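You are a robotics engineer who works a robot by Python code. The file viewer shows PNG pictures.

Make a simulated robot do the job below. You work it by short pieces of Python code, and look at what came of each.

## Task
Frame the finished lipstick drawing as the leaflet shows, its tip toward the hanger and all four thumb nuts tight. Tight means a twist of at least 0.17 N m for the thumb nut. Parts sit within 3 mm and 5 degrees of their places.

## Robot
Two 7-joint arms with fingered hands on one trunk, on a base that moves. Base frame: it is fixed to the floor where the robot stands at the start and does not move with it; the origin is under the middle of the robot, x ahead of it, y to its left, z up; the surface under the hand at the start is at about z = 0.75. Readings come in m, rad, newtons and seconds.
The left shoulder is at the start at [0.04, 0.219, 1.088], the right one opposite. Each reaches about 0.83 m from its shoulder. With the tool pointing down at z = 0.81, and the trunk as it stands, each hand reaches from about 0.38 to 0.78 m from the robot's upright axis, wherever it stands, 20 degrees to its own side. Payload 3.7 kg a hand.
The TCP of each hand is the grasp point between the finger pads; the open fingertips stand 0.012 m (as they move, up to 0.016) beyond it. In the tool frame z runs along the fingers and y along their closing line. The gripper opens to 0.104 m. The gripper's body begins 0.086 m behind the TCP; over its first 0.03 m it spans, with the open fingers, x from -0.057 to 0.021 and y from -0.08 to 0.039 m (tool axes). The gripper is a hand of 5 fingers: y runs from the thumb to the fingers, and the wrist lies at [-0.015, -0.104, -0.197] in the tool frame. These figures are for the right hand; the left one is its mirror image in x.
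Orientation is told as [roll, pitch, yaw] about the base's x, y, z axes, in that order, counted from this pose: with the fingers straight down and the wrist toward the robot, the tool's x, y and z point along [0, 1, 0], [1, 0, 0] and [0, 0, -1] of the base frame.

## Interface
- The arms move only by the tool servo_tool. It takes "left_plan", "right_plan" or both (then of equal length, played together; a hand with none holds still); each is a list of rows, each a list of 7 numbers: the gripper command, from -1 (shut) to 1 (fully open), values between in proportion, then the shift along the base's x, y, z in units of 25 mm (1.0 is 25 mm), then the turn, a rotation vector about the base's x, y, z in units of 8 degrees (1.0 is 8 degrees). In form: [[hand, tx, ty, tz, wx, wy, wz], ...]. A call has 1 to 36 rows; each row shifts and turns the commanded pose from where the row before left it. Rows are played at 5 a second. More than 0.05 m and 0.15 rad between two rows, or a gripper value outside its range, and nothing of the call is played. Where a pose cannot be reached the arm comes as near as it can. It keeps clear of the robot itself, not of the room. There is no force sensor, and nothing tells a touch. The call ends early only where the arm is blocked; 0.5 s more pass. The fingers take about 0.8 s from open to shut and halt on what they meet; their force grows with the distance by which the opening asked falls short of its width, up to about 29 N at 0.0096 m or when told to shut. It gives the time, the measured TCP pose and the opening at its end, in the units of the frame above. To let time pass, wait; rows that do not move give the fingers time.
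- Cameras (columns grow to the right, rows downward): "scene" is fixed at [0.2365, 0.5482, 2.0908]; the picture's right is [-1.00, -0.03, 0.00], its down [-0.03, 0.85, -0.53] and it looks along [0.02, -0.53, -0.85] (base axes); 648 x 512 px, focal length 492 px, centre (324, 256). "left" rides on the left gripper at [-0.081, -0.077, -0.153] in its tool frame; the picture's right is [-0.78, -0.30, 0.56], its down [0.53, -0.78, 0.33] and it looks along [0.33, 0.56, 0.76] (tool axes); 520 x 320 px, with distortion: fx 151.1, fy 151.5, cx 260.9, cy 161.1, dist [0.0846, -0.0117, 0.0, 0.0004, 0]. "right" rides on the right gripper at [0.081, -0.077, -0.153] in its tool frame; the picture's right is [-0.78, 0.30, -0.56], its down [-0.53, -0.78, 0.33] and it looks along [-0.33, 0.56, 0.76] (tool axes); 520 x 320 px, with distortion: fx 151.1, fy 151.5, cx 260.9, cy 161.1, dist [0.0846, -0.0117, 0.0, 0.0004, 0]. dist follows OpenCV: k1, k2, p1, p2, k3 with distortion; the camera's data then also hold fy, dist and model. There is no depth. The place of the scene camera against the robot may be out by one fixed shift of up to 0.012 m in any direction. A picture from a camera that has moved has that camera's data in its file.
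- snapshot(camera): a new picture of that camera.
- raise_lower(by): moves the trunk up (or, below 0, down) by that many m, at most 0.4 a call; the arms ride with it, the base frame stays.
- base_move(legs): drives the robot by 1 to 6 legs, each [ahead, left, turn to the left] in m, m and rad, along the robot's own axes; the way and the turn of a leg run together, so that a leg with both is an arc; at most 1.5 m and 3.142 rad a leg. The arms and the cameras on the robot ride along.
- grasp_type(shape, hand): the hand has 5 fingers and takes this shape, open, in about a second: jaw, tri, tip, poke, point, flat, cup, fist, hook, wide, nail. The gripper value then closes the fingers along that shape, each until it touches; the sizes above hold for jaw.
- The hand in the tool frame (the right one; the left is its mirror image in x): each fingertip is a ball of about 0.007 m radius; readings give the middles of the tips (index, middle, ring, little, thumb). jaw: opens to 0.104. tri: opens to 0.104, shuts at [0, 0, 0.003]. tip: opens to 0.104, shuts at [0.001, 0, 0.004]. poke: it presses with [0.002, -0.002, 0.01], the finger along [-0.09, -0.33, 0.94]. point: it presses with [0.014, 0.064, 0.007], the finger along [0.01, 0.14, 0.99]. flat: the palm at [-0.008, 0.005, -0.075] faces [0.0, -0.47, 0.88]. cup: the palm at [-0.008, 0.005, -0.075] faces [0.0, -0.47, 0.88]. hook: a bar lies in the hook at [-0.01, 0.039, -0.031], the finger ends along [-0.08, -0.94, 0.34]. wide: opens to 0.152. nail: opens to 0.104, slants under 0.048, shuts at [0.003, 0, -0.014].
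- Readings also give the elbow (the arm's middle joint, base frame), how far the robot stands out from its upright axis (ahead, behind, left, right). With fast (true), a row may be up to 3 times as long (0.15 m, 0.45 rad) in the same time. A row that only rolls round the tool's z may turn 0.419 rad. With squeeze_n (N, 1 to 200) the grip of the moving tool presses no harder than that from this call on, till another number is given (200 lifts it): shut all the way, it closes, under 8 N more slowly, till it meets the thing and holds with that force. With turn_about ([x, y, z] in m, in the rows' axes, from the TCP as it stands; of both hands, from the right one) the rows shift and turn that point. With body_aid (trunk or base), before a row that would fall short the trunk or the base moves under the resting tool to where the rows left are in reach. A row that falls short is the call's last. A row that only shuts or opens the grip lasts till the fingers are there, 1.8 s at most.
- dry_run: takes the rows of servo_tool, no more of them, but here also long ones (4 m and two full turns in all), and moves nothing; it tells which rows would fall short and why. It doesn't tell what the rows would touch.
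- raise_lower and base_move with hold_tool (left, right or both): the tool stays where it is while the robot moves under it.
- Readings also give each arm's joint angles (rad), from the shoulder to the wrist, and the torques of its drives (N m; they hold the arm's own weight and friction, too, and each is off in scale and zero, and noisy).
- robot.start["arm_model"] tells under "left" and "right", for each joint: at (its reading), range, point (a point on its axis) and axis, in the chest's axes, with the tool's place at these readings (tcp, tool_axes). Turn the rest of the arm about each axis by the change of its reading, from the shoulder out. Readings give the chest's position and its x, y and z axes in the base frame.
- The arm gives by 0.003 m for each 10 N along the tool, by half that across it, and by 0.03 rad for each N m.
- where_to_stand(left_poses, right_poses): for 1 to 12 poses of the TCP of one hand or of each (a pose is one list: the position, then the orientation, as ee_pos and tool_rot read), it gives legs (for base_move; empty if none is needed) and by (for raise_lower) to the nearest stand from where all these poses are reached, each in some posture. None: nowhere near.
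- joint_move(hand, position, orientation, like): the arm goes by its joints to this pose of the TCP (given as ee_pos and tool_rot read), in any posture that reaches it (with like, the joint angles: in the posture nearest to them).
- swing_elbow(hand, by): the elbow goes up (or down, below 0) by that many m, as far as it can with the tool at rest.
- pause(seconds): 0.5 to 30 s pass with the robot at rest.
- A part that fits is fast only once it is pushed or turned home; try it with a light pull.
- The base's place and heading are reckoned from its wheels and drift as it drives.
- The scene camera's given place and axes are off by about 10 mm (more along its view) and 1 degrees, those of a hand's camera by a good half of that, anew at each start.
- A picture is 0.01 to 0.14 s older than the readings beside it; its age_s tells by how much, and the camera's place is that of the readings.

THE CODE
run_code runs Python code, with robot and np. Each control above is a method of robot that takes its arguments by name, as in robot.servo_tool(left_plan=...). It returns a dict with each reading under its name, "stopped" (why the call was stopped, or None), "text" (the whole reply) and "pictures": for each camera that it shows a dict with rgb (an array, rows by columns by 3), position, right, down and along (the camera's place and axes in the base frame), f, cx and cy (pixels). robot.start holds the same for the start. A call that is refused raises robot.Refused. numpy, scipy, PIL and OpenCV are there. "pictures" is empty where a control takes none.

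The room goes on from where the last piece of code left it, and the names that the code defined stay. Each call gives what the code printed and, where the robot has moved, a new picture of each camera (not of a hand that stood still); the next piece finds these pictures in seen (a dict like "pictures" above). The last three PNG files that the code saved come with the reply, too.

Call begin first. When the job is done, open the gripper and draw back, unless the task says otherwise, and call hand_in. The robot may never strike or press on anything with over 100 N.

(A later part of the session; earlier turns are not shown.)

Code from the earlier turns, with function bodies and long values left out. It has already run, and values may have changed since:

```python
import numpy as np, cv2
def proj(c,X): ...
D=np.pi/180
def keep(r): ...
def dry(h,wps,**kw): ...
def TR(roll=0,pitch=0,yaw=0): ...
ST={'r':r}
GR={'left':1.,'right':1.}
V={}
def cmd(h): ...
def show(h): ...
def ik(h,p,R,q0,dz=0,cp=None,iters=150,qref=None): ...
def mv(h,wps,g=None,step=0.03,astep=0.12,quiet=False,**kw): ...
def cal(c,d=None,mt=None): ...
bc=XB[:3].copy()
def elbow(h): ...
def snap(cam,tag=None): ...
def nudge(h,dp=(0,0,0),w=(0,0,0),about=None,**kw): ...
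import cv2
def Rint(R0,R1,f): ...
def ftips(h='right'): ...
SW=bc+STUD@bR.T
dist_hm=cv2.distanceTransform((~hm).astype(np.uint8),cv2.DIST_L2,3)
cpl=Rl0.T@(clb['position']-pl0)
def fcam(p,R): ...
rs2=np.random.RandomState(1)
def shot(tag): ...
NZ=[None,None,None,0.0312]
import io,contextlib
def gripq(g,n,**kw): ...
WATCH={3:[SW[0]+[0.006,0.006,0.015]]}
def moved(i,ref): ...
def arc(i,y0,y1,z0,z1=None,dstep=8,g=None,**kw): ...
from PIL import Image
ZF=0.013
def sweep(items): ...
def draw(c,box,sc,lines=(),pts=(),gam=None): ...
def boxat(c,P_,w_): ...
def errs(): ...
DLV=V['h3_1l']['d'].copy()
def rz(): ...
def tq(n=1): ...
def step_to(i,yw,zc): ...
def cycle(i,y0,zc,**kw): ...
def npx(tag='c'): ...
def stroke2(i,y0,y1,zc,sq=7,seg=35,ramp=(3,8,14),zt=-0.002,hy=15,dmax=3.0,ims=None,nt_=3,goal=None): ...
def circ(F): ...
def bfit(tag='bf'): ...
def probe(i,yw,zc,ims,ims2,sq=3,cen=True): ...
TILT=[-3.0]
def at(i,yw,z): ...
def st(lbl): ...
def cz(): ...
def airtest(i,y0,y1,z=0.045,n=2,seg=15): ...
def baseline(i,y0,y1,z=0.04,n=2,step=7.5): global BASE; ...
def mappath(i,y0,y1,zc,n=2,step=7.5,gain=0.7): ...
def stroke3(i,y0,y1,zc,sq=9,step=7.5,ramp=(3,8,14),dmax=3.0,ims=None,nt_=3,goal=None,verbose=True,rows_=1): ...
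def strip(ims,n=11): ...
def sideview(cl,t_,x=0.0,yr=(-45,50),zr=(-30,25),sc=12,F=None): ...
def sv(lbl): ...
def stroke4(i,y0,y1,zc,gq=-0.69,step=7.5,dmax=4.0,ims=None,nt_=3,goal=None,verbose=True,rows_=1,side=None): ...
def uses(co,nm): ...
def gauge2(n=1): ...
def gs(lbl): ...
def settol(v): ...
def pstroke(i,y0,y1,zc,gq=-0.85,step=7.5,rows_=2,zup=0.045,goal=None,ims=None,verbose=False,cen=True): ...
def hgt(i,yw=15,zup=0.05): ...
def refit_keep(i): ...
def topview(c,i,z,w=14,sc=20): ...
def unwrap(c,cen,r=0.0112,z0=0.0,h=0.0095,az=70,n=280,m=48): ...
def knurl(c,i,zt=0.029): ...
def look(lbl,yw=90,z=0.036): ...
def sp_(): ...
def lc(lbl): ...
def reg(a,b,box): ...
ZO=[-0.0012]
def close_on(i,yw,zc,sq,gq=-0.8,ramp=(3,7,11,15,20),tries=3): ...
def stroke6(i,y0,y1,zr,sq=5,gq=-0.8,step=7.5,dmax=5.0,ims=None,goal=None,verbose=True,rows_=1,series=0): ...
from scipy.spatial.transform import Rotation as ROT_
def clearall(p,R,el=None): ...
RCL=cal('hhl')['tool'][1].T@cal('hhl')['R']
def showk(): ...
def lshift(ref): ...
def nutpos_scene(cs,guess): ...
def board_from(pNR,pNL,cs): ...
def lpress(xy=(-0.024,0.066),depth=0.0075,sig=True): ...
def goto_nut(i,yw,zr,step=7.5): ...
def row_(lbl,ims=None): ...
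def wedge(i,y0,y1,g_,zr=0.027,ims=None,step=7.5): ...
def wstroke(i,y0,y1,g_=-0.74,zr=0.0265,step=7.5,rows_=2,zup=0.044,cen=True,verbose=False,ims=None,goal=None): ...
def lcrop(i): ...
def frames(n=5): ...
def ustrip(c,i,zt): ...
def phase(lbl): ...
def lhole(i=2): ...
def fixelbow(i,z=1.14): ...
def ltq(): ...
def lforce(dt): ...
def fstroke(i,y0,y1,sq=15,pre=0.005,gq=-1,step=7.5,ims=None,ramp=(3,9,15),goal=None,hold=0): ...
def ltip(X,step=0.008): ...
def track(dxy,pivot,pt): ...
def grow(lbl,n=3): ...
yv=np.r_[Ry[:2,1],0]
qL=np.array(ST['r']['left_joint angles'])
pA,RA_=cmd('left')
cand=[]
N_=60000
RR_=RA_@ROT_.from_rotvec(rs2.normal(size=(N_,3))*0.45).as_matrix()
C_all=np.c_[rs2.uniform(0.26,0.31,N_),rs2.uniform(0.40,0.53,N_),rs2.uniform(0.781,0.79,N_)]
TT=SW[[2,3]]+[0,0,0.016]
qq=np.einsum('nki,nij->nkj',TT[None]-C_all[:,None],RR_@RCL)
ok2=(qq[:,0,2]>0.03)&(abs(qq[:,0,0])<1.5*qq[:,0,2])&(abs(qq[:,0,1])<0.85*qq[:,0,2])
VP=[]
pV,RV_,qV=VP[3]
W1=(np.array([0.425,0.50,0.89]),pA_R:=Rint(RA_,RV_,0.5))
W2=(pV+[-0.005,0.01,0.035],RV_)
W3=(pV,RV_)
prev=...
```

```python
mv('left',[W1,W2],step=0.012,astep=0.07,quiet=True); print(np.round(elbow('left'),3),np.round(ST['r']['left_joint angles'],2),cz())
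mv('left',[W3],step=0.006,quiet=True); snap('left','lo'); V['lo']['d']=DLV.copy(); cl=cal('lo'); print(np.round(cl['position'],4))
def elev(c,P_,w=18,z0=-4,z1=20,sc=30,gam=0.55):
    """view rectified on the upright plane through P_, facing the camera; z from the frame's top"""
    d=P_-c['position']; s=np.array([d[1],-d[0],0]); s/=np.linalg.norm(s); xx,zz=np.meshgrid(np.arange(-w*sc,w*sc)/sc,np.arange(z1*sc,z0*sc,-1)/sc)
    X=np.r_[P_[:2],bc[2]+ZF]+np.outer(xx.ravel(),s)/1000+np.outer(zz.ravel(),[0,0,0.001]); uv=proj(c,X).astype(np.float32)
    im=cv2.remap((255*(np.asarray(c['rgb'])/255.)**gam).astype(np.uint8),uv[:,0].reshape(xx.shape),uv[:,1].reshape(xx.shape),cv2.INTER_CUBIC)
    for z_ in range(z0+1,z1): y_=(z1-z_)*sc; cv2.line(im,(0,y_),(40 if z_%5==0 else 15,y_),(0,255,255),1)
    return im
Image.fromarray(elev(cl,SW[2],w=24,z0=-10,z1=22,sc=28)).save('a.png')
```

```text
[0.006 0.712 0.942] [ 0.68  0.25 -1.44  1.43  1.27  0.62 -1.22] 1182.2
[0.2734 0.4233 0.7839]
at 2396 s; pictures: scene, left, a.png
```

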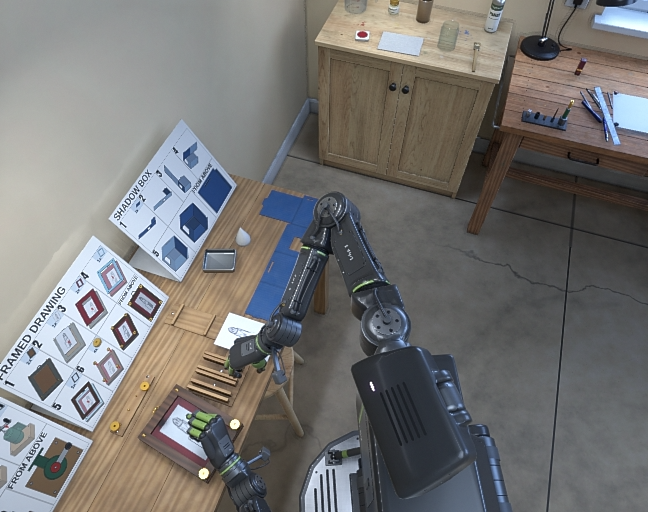

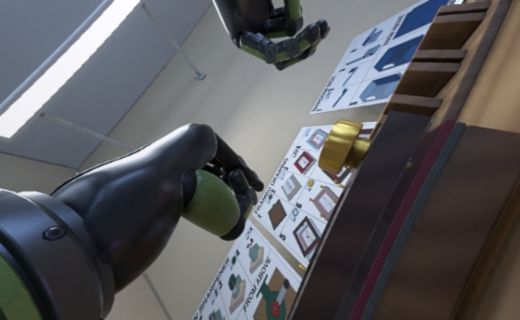

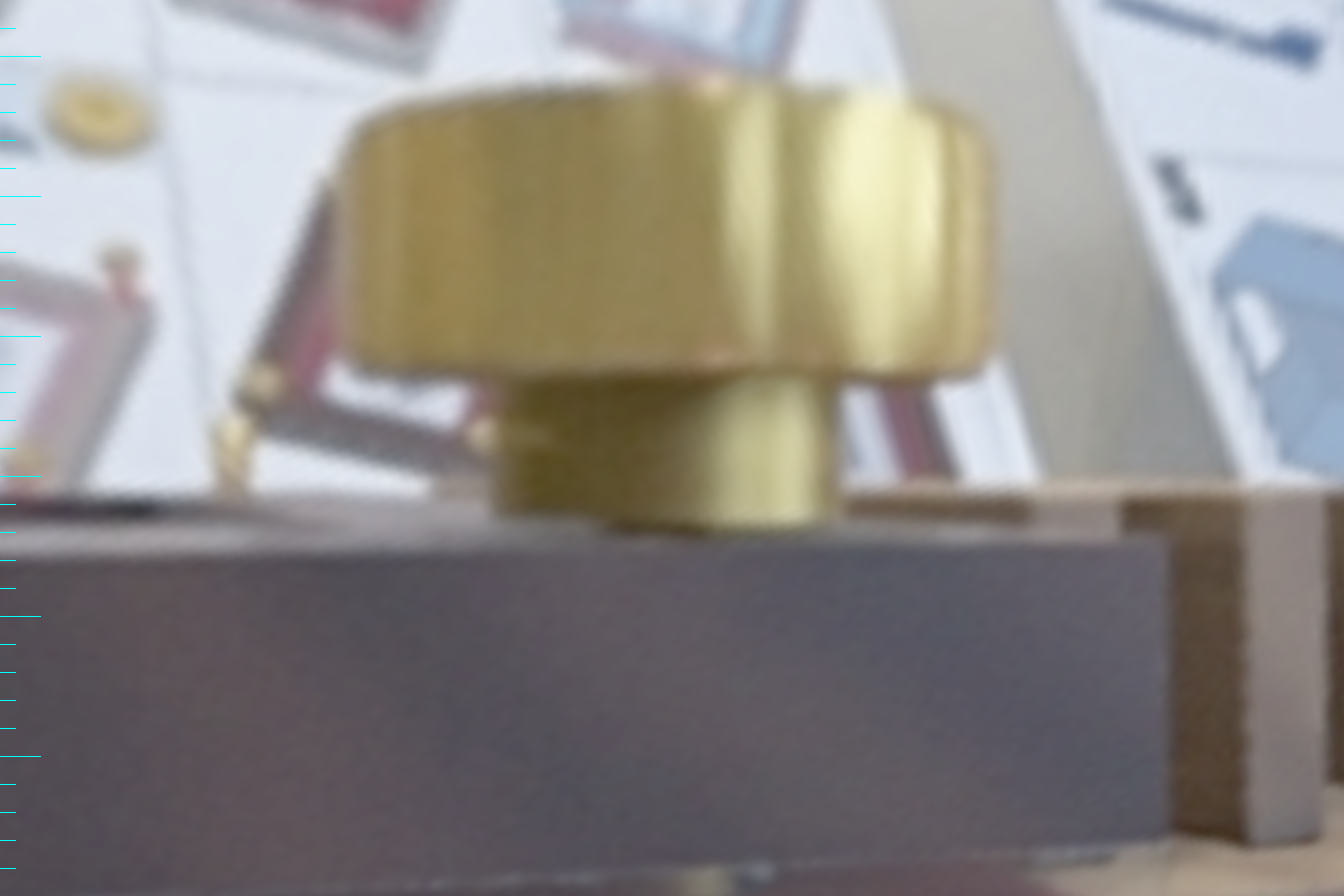

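```python
outs=[]
for dz in (-0.003,-0.002):
    nudge('left',(0,0,dz),step=0.002); snap('left','lo'); V['lo']['d']=DLV.copy(); cl=cal('lo'); print(np.round(cl['position'],4)); outs.append(elev(cl,SW[2],w=16,z0=-2,z1=21,sc=26))
sh=SW[3]-SW[2]; p,R=cmd('left'); print([round(clearall(p+sh*s,R),3) for s in (0.3,0.6,1)])
nudge('left',sh+[0,0,0.002],step=0.012); print(np.round(elbow('left'),3))
for dz in (0,-0.002):
    if dz: nudge('left',(0,0,dz),step=0.002)
    snap('left','lo'); V['lo']['d']=DLV.copy(); cl=cal('lo'); print(np.round(cl['position'],4)); outs.append(elev(cl,SW[3],w=16,z0=-2,z1=21,sc=26))
Image.fromarray(np.vstack([np.hstack(outs[:2]),np.hstack(outs[2:])])).save('a.png')
```

```text
[0.2733 0.4229 0.7816]
[0.2732 0.424  0.7792]
[np.float64(0.024), np.float64(0.021), np.float64(0.016)]
[0.008 0.758 0.976]
[0.2864 0.5586 0.7815]
[0.2871 0.5573 0.7798]
at 2401 s; pictures: scene, left, a.png
```

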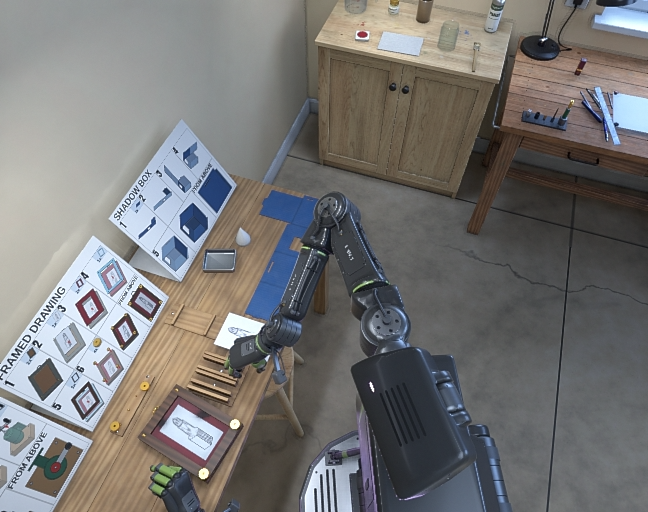

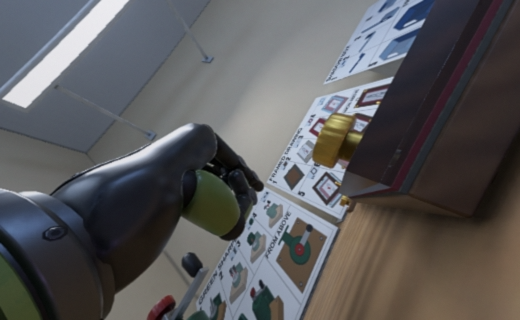

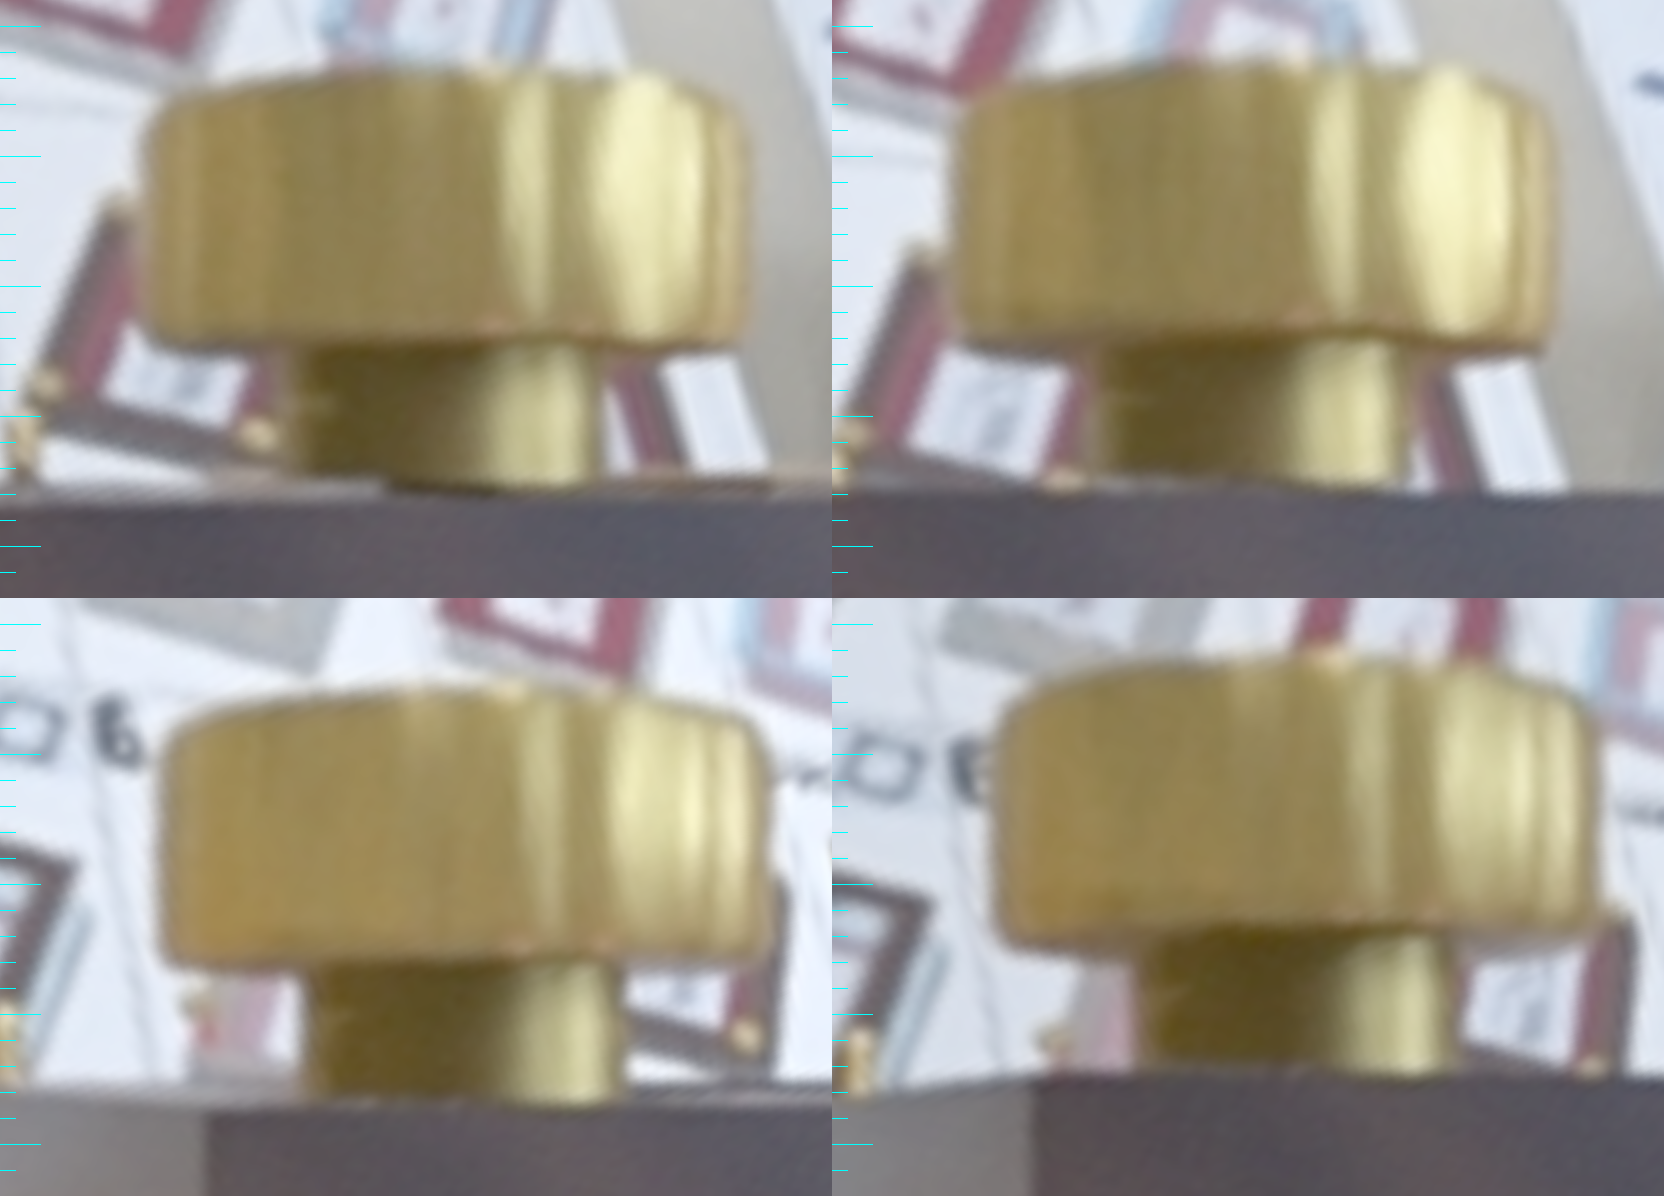

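```python
nudge('left',(-0.01,-0.03,0.045),step=0.008); p,R=cmd('left')
mv('left',[W1,(pA+[0,0,0.01],RA_)],step=0.012,astep=0.07,quiet=True); print(np.round(elbow('left'),3),np.round(ST['r']['left_joint angles'],2))
lpress(depth=0.010); bfit(); WATCH[2]=[SW[3]+[0,0,0.028]]
keep(robot.grasp_type(shape='tip',hand='right')); GR['right']=1; gripq(-0.3,3,squeeze_n=30); TILT[0]=-1.5; NREF=np.array([0.0016,0.0009]); NZ[2]=0.029
mv('right',[at(2,15,0.07)],step=0.015,astep=0.1,quiet=True); fixelbow(2); zc=goto_nut(2,45,0.028); mappath(2,60,-15,0.0285-ZO[0],n=1); print(np.round(ftips()*1000,1).tolist())
```

```text
[0.051 0.78  1.042] [ 1.09  0.38 -1.54  1.3   2.2  -0.35 -1.18]
l1 cmd z 838.6 err [ 1.7 -0.2 -0.9] tip on board [-24.6  61.5  68.1] tip in tool [-2.4  0.7  3. ] tq [13.9 -0.7  7.4  3.8  0.   0.6  0.2]
[  1.    4.4 -48.1]
l2 cmd z 793.4 err [ 1.2  0.3 -0.4] tip on board [-23.   66.8  22.5] tip in tool [-2.4  0.7  3. ] tq [13.1 -1.6  6.9  4.6  0.2  0.3  0.1]
l4 cmd z 780.0 err [ 2.3 -0.5  8.5] tip on board [-22.7  67.2  15.9] tip in tool [-1.2 -1.3  3.2] tq [ 7.6 -0.1  1.2  1.3 -0.6  0.1 -0.1]
   board [446.3 452.6] yaw -5.92 n [44] med 0.18
   studs moved [[0.2, -0.4], [-0.2, -0.3], [-0.1, 0.2], [0.2, 0.1]]
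   elbow [0.36  0.108 1.134] err [-0.4  1.7  0.2] [ 1.42  0.74 -2.09  2.25  0.41 -1.44  2.02] 1183.2
e [[-2.0, -3.0, -1.3, -2.1, -1.0, -1.6, -2.0, -1.6, -2.1, -1.7, -1.0], [0.9, 0.0, -0.1, 0.1, 0.2, 0.7, 0.3, 0.5, 0.3, 1.0, 1.6]] ez [1.9, 1.8, 1.5, 2.5, 2.5, 2.6, 2.5, 1.3, 0.8, -0.1, 0.7]
{60.0: [1.7, -5.3], 52.5: [2.1, -5.5], 45.0: [2.0, -5.7], 37.5: [2.7, -5.7], 30.0: [2.6, -5.4], 22.5: [2.7, -5.3], 15.0: [2.5, -5.3], 7.5: [2.3, -5.4], 0.0: [2.4, -5.2], -7.5: [2.6, -4.8], -15.0: [2.8, -4.5]}
[[0.2, 25.4, 4.3], [-7.9, -3.9, -46.9], [-24.1, -7.6, -54.2], [-35.9, -8.2, -62.4], [0.2, -25.7, 2.4]]
at 2435 s; pictures: scene, right, left, a.png
```

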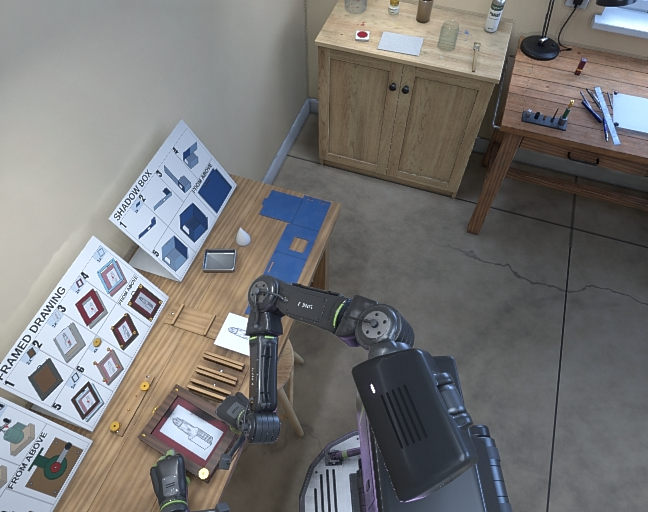

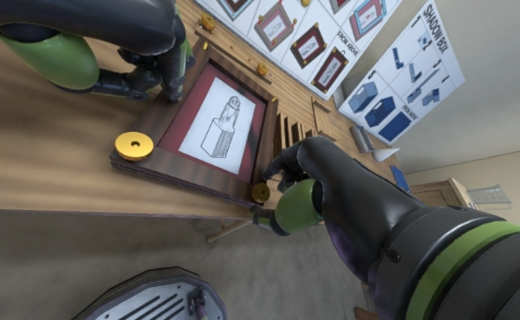

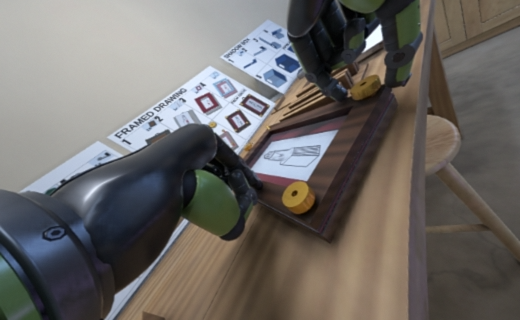

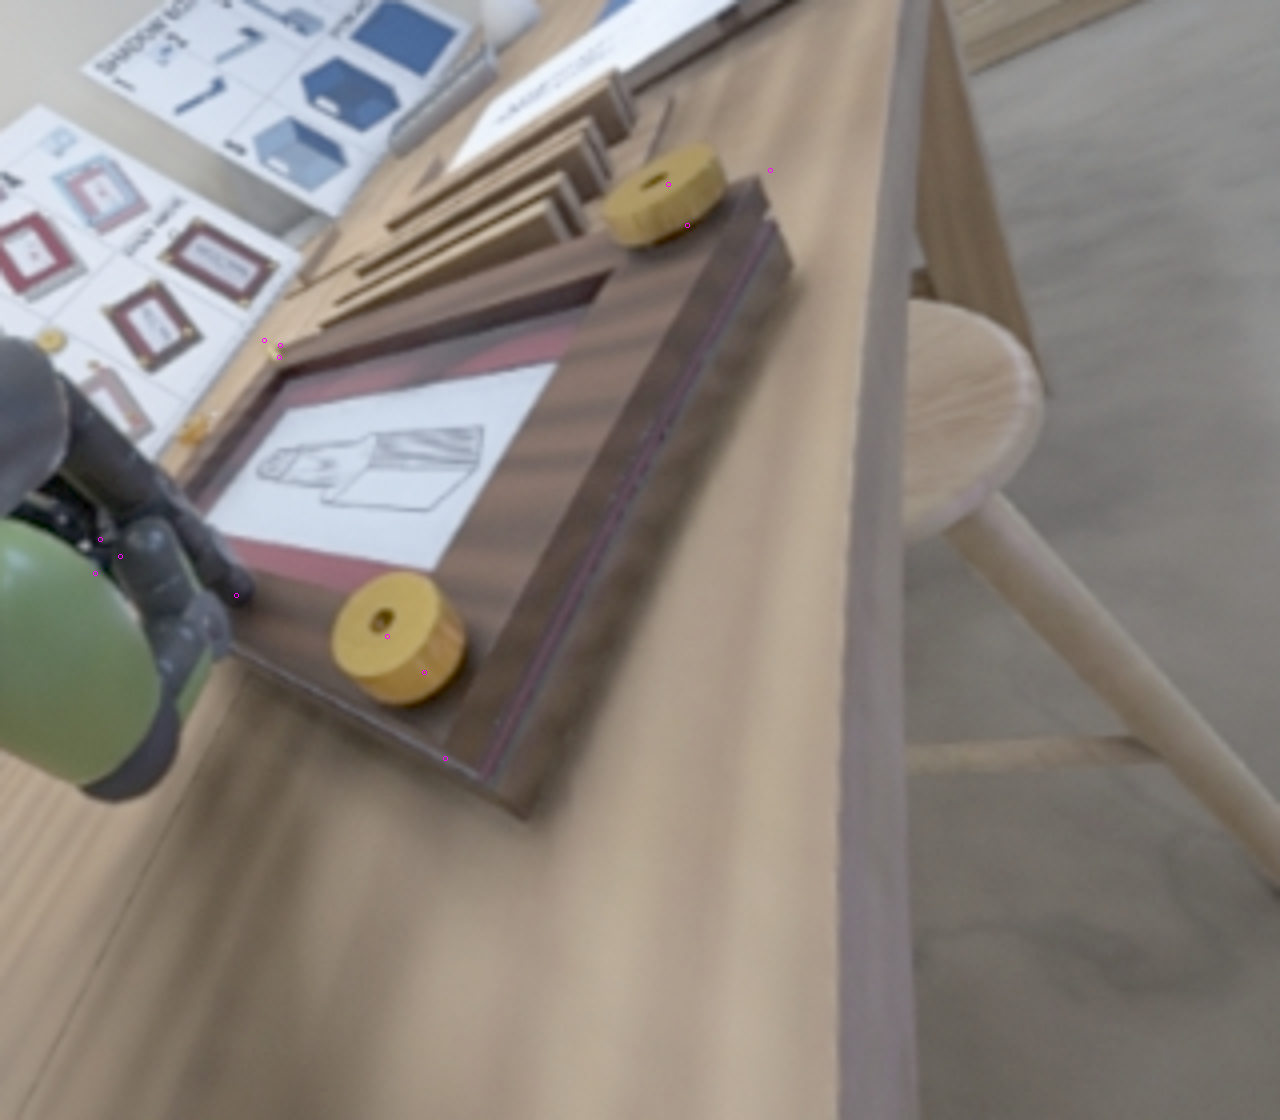

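```python
import inspect, time
show('right'); show('left')
print(ftips('right'))
```

```text
right p [0.3465 0.3921 0.7943] rpy [  0.   -1.4 -15.2] err [-1.9  2.5  0.7  0.   0.1 -0.2] open 0.0363 q [ 1.08  0.61 -1.74  2.06  0.49 -1.83  2.26] t 2435.3
left p [0.4291 0.5218 0.7876] rpy [  2.8 -29.3 -49. ] err [ 1.9 -0.7  7.6 -0.4 -0.2  0.3] open 0.0002 q [ 0.93  0.31 -1.4   1.13  2.23 -0.44 -1.4 ] t 2435.3
[[ 0.0002  0.0254  0.0043]
 [-0.0079 -0.0039 -0.0469]
 [-0.0241 -0.0076 -0.0542]
 [-0.0359 -0.0082 -0.0624]
 [ 0.0002 -0.0257  0.0024]]
at 2435 s; pictures: none, as the robot has not moved
```

```python
shot('ref')
for c in ['scene','left','right']:
    r=robot.snapshot(camera=c)
    im=r['pictures'][c]['rgb']
    from PIL import Image
    Image.fromarray(im).resize((im.shape[1]*2,im.shape[0]*2),Image.LANCZOS).save('/tmp/now_%s.png'%c)
```

```text
at 2435 s; pictures: now_scene.png, now_left.png, now_right.png
```

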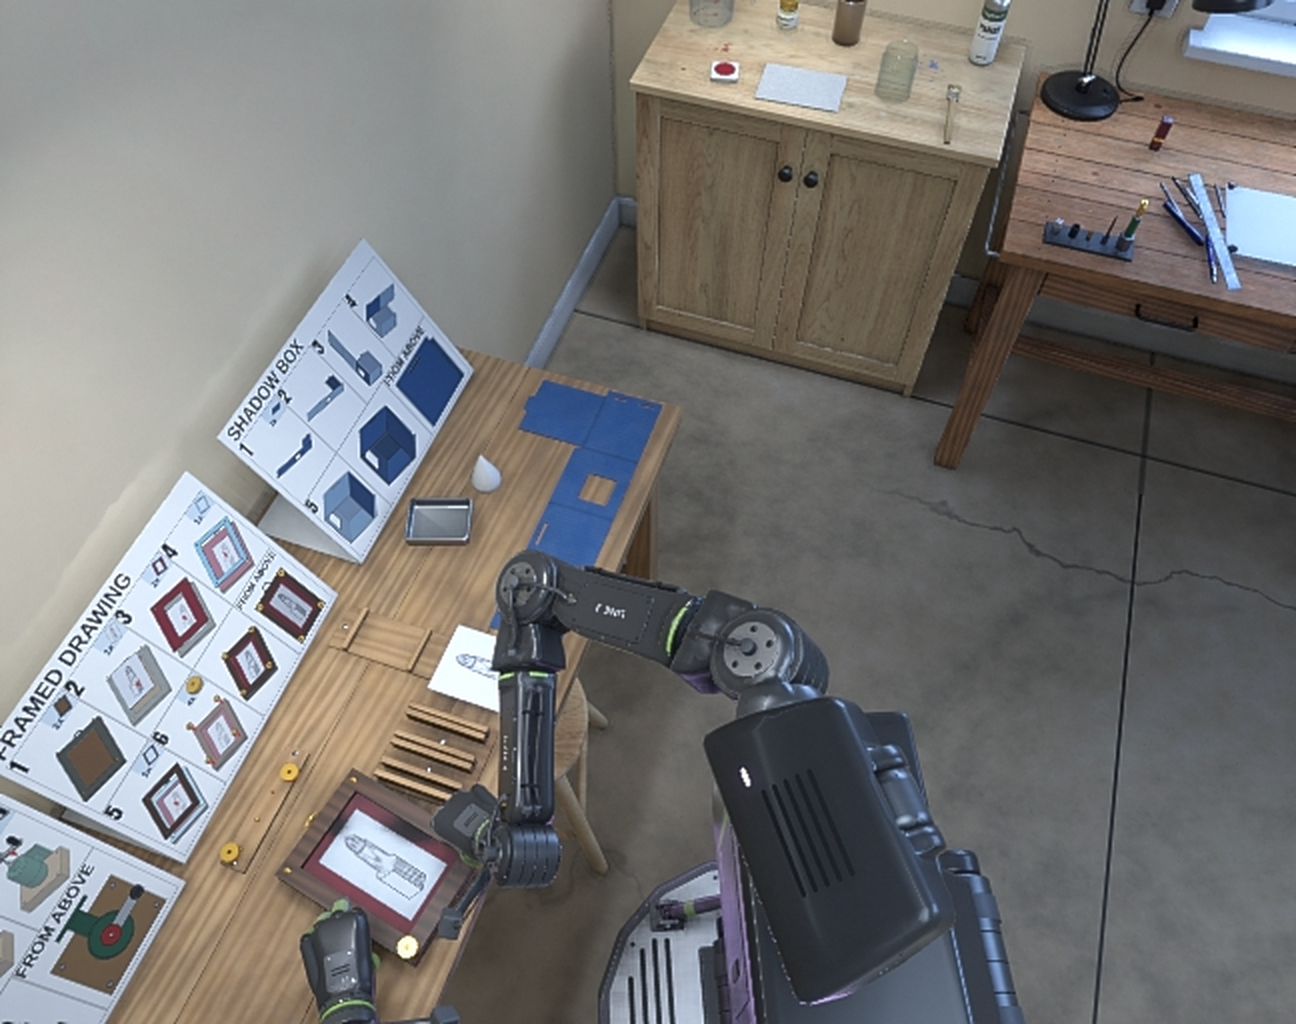

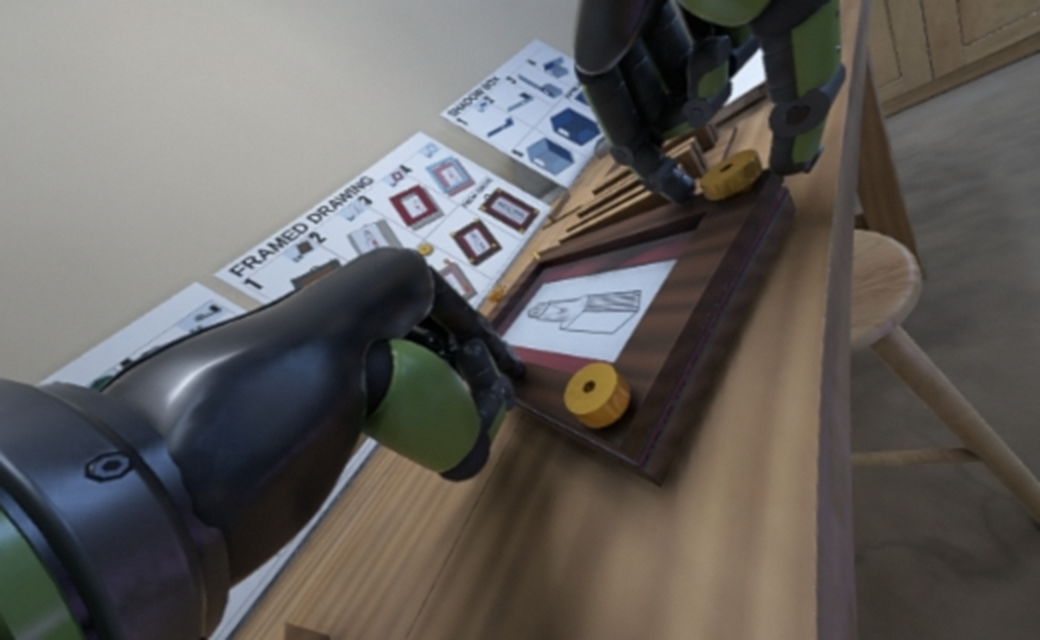

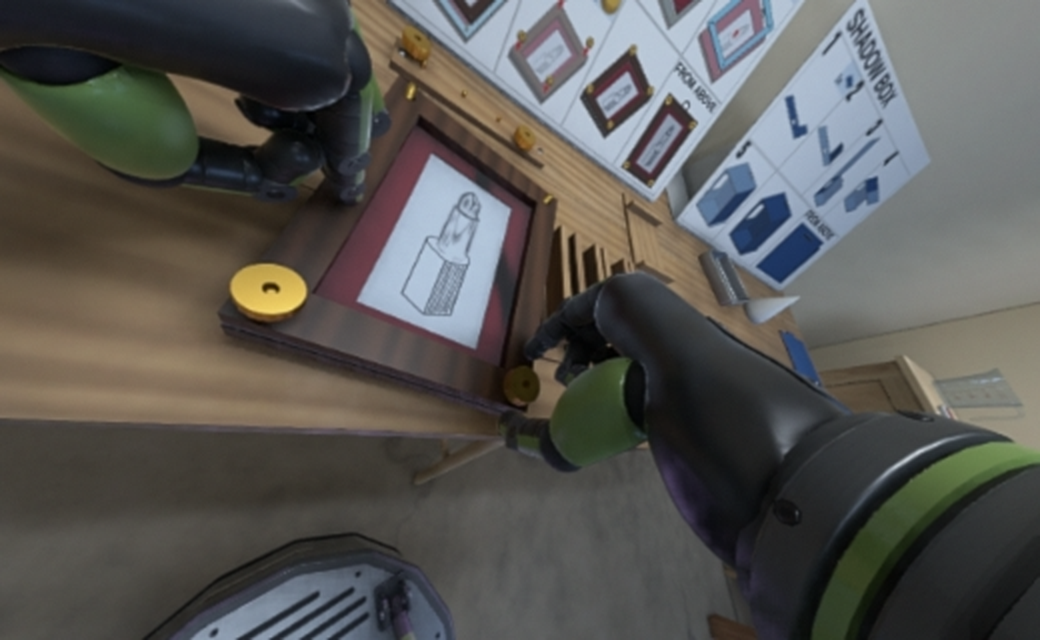

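```python
def trow(lbl,ims=None,i=2,n=1):
    w=gauge2(n); t_=np.array(ST['r']['right_joint torques']); n1,a1=npx(); F=ftips()*1000; sp=F[0,1]-F[4,1]; ep,ew=errs(); ls=lshift('refl')[0]
    print('  %-8s'%lbl,'nut %s span %.1f open %.1f read %.1f ye %.2f t567 %s Mz %.2f F %s tips %s'%(np.round(n1,1),sp,1000*ST['r']['right_opening'],rz()*1000,ew[2],np.round(t_[4:],2),w[5],np.round(w[:3],0),np.round(F[[0,4]],1).tolist()),ls[0])
    if ims is not None: cl=cal('w'); ims.append(np.vstack([draw(cal('c'),(238,162,292,218),4),draw(cl,boxat(cl,SW[i]+[0,0,0.026],27),4)]))
    return rz(),n1,w[5]
zc=goto_nut(2,52.5,0.0272); print(zc,ZO)
shot('ref'); ims=[]
trow('open',ims)
gripq(-0.42,2,squeeze_n=30); trow('pre',ims)
gripq(-0.50,2); trow('-.50',ims)
gripq(-0.56,2); trow('-.56',ims)
gripq(-0.62,2); trow('-.62',ims)
strip(ims)
```

```text
0.0261871434572529 [np.float64(0.001004284814120631)]
  open     nut [1.1 1.3] span 51.1 open 36.3 read 26.8 ye -0.00 t567 [-0.55  0.27 -0.04] Mz -0.04 F [ 0. -1. -0.] tips [[0.2, 25.4, 4.3], [0.2, -25.7, 2.4]] [0.0, -0.0]
  pre      nut [1.3 1.9] span 45.5 open 28.6 read 25.5 ye -0.00 t567 [-0.46  0.29 -0.04] Mz -0.03 F [ 0. -1. -1.] tips [[0.0, 21.3, 3.7], [0.3, -24.2, 3.3]] [-0.0, -0.1]
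  -.50     nut [1.6 2. ] span 34.0 open 24.9 read 25.8 ye -0.01 t567 [-0.42  0.21 -0.03] Mz -0.02 F [ 0. -2. -1.] tips [[1.3, 17.3, 3.0], [-0.6, -16.7, 2.5]] [0.0, -0.0]
  -.56     nut [1.4 2. ] span 34.9 open 23.2 read 26.0 ye -0.00 t567 [-0.38  0.25 -0.14] Mz -0.14 F [ 0. -1.  2.] tips [[0.8, 17.6, 3.6], [0.2, -17.3, 3.2]] [-0.0, -0.1]
  -.62     nut [1.4 2.2] span 31.0 open 21.0 read 25.8 ye -0.00 t567 [-0.24  0.17  0.05] Mz 0.09 F [ 0. -3. -1.] tips [[2.5, 15.9, 4.0], [2.1, -15.1, 2.2]] [0.0, 0.0]
at 2444 s; pictures: scene, right
```

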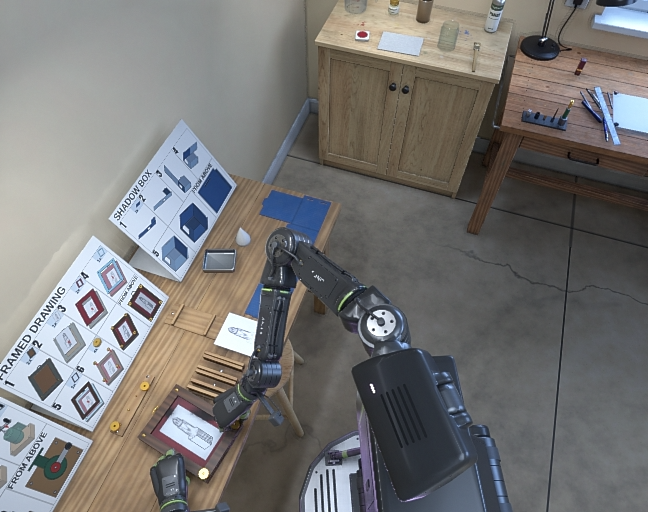

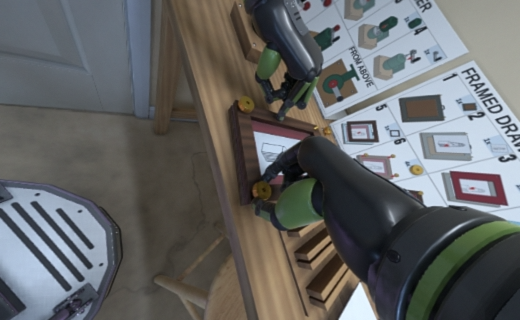

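```python
import os; print(os.getcwd())
gripq(-0.66,2); trow('-.66',ims)
gripq(-0.70,2); trow('-.70',ims)
def strip(ims,n=11,fn='a.png'):
    ims=list(ims); n=min(n,len(ims))
    while len(ims)%n: ims.append(ims[0]*0)
    Image.fromarray(np.vstack([np.hstack(ims[k:k+n]) for k in range(0,len(ims),n)])).save('/tmp/'+fn)
strip(ims)
```

```text
/workdir/runs/start0
  -.66     nut [1.5 2.2] span 32.3 open 19.5 read 26.0 ye -0.00 t567 [-0.21  0.11 -0.08] Mz -0.02 F [-0. -2.  1.] tips [[1.0, 16.4, 4.5], [0.3, -15.9, 2.8]] [-0.0, -0.0]
  -.70     nut [1.4 2.8] span 32.7 open 18.7 read 25.9 ye -0.00 t567 [-0.51  0.1   0.  ] Mz 0.03 F [-0. -1. -0.] tips [[1.0, 16.4, 4.5], [0.4, -16.3, 2.1]] [-0.0, -0.0]
at 2445 s; pictures: scene, a.png
```

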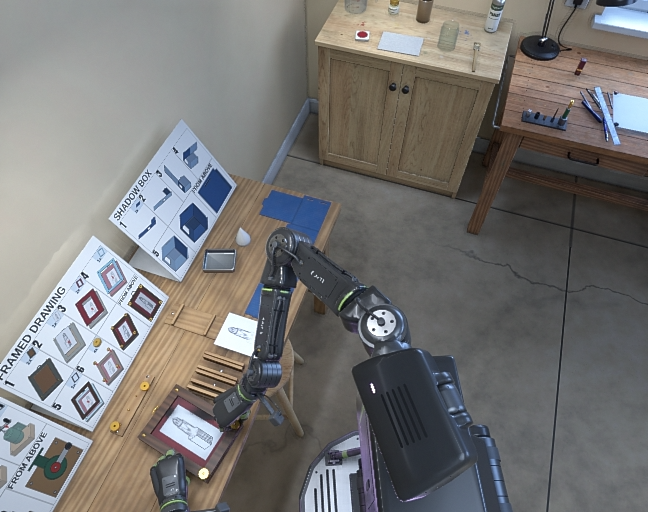

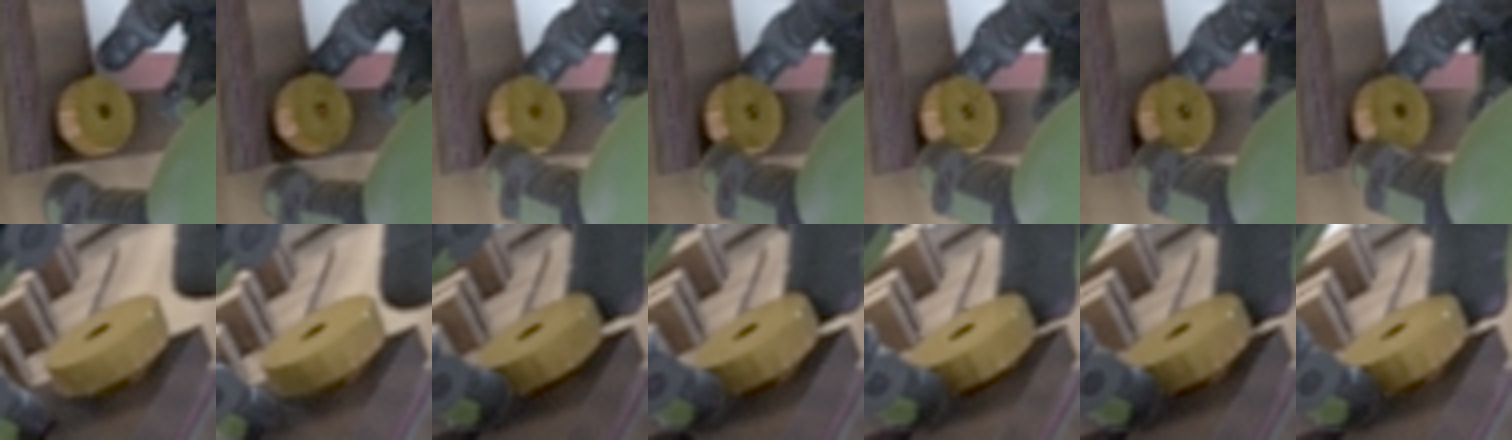

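```python
ims=[]
y=52.5
while y>-14:
    y2=max(y-15,-15); arc(2,y,y2,zc,dstep=7.6); y=y2
    r_,n1,mz=trow('%.0f'%y,ims)
    if r_>0.031 or np.hypot(*(n1-[1.4,2.3]))>3 or ST['r']['stopped']: print('drift'); break
strip(ims)
```

```text
38       nut [0.6 1.7] span 33.6 open 18.7 read 26.6 ye 0.33 t567 [-0.78 -0.4  -0.05] Mz 0.03 F [-2.  1.  1.] tips [[1.3, 16.2, 4.8], [0.0, -17.4, 2.6]] [-0.2, -0.3]
  22       nut [0.2 1.2] span 32.9 open 18.4 read 25.9 ye 0.27 t567 [-0.9  -0.13 -0.01] Mz -0.01 F [0. 3. 3.] tips [[0.8, 15.2, 5.0], [-0.9, -17.7, 3.3]] [-0.2, -0.1]
  8        nut [0.9 1.7] span 28.9 open 18.1 read 25.8 ye 0.13 t567 [-0.49  0.06 -0.1 ] Mz -0.10 F [1. 0. 4.] tips [[0.8, 15.2, 5.0], [-0.6, -13.7, 1.8]] [-0.1, -0.0]
  -8       nut [2.  1.6] span 30.7 open 18.2 read 25.9 ye 0.12 t567 [-0.52 -0.41 -0.09] Mz -0.06 F [-1. -1.  0.] tips [[0.5, 16.1, 3.7], [-1.0, -14.6, 2.1]] [-0.1, -0.2]
  -15      nut [2.  1.3] span 29.7 open 18.5 read 27.0 ye 0.29 t567 [-1.17 -0.37  0.12] Mz 0.06 F [ 2.  2. -0.] tips [[0.8, 15.1, 4.8], [-1.0, -14.6, 2.1]] [0.2, 0.4]
at 2450 s; pictures: scene, right, a.png
```

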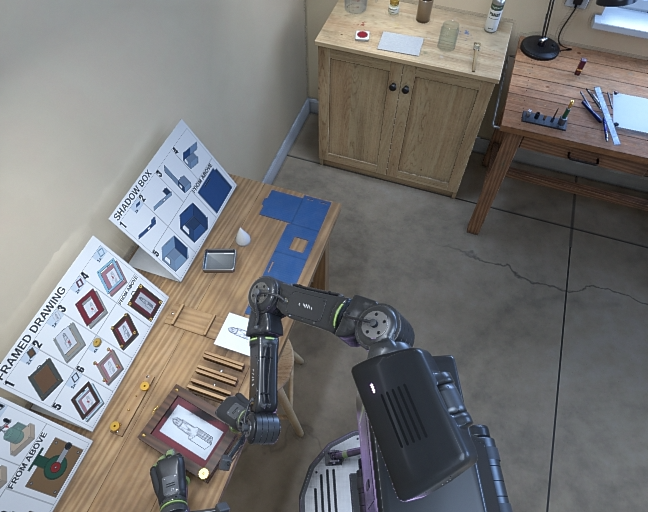

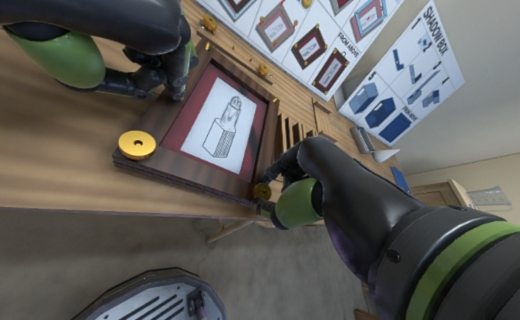

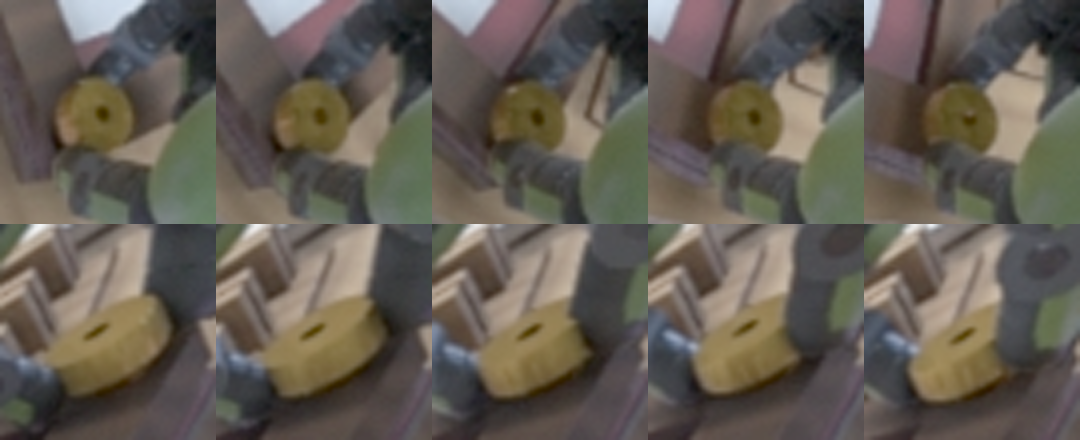

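```python
def tclose(gs=(-0.5,-0.62,-0.70)):
    for g_ in gs: gripq(g_,1)
def tstroke(i,y0,y1,gs=(-0.5,-0.62,-0.70),zr=0.0270,dy=15,ims=None,verbose=True,goal=None,rel=True):
    t_0=ST['r']['time_s']
    if GR['right']<-0.45: gripq(-0.5,1); gripq(-0.3,1)
    zc=goto_nut(i,y0,zr); shot('ref'); gripq(-0.42,1); tclose(gs); keep(robot.pause(seconds=0.5))
    buf=io.StringIO(); why='end'; M=[]
    with contextlib.redirect_stdout(buf):
        r_,n0,mz=trow('%.0f'%y0,ims,i); y=y0
        if r_>0.031 or np.hypot(*(n0-NREF*1000))>4: why='badgrip'
        while y>y1+0.1 and why=='end':
            y2=max(y-dy,y1); arc(i,y,y2,zc,dstep=7.6); y=y2
            r_,n1,mz=trow('%.0f'%y,ims,i); M.append(mz)
            if r_>0.031 or np.hypot(*(n1-NREF*1000))>4 or ST['r']['stopped'] or ST['r']['right_opening']<0.015: why='drift'
            elif goal and len(M)>1 and np.mean(M[-2:])>goal: why='goal'
    if rel or why in('drift','badgrip'): gripq(-0.5,1); gripq(-0.3,1)
    d_,q_=moved(i,'refl')
    print(why,'Mz',np.round(M,2).tolist(),'moved %.1f %.2f'%(d_,q_),'elbow z %.2f'%elbow('right')[2],'%.0f s'%(ST['r']['time_s']-t_0))
    if verbose or why in('drift','badgrip'): print(buf.getvalue(),end='')
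    return why,np.array(M),d_
ims=[]
for k in range(2):
    why,M,d_=tstroke(2,52.5,-15,ims=ims)
    if why!='end' or d_>2: break
strip(ims,6)
```

```text
end Mz [-0.01, -0.02, 0.05, -0.08, 0.12] moved 0.6 0.96 elbow z 1.05 16 s
  52       nut [1.6 2. ] span 28.5 open 19.2 read 25.7 ye 0.29 t567 [-0.33  0.17  0.05] Mz 0.09 F [ 0. -1.  1.] tips [[1.0, 15.5, 3.9], [-2.1, -13.0, 2.1]] [-0.1, -0.2]
  38       nut [1.4 2.4] span 30.3 open 19.1 read 28.0 ye 0.15 t567 [-0.56 -0.25 -0.08] Mz -0.01 F [-1.  0.  2.] tips [[0.8, 16.6, 3.7], [-1.4, -13.7, 2.0]] [-0.5, -0.1]
  22       nut [2.2 1.1] span 28.5 open 19.1 read 27.3 ye 0.15 t567 [-1.19 -0.16  0.01] Mz -0.02 F [0. 3. 1.] tips [[1.9, 14.1, 2.8], [-1.4, -14.4, 2.0]] [-0.5, -0.0]
  8        nut [2.9 0.2] span 29.2 open 18.5 read 27.5 ye 0.24 t567 [-1.5  -0.34  0.12] Mz 0.05 F [ 1.  3. -1.] tips [[1.4, 14.4, 2.9], [-0.9, -14.8, 1.8]] [-0.6, -0.2]
  -8       nut [3.9 0.8] span 27.7 open 19.3 read 26.4 ye 0.23 t567 [-1.11 -0.45 -0.03] Mz -0.08 F [1. 2. 0.] tips [[2.2, 13.5, 3.0], [-1.7, -14.2, 2.0]] [-0.7, -0.3]
  -15      nut [3.9 1. ] span 27.7 open 18.5 read 26.1 ye 0.17 t567 [-1.21 -0.17  0.2 ] Mz 0.12 F [3. 2. 1.] tips [[2.2, 13.5, 3.0], [-1.7, -14.2, 2.0]] [-0.7, -0.3]
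drift Mz [-0.12, 0.01, -0.21] moved 0.7 0.96 elbow z 1.07 13 s
  52       nut [1.  2.8] span 29.7 open 21.2 read 26.1 ye 0.34 t567 [-0.43  0.14  0.02] Mz 0.05 F [-0. -2. -2.] tips [[0.2, 15.4, 2.7], [1.1, -14.3, 1.6]] [-0.1, 0.0]
  38       nut [1.1 2.3] span 31.8 open 21.2 read 27.9 ye 0.21 t567 [-0.69 -0.17 -0.16] Mz -0.12 F [-2. -1. -1.] tips [[2.1, 15.8, 4.0], [1.2, -16.0, 2.5]] [-0.5, -0.5]
  22       nut [1.2 1.6] span 31.8 open 21.3 read 26.4 ye 0.15 t567 [-0.98 -0.55 -0.04] Mz 0.01 F [-2.  1. -1.] tips [[-0.5, 15.8, 3.1], [1.2, -16.0, 2.5]] [-0.5, -0.4]
  8        nut [ 5.6 -0.5] span 15.8 open 17.5 read 34.5 ye 0.19 t567 [-0.19  0.12 -0.22] Mz -0.21 F [ 1.  3. 13.] tips [[2.0, 9.1, 1.4], [0.2, -6.7, -1.3]] [0.4, -0.2]
at 2480 s; pictures: scene, right, a.png
```

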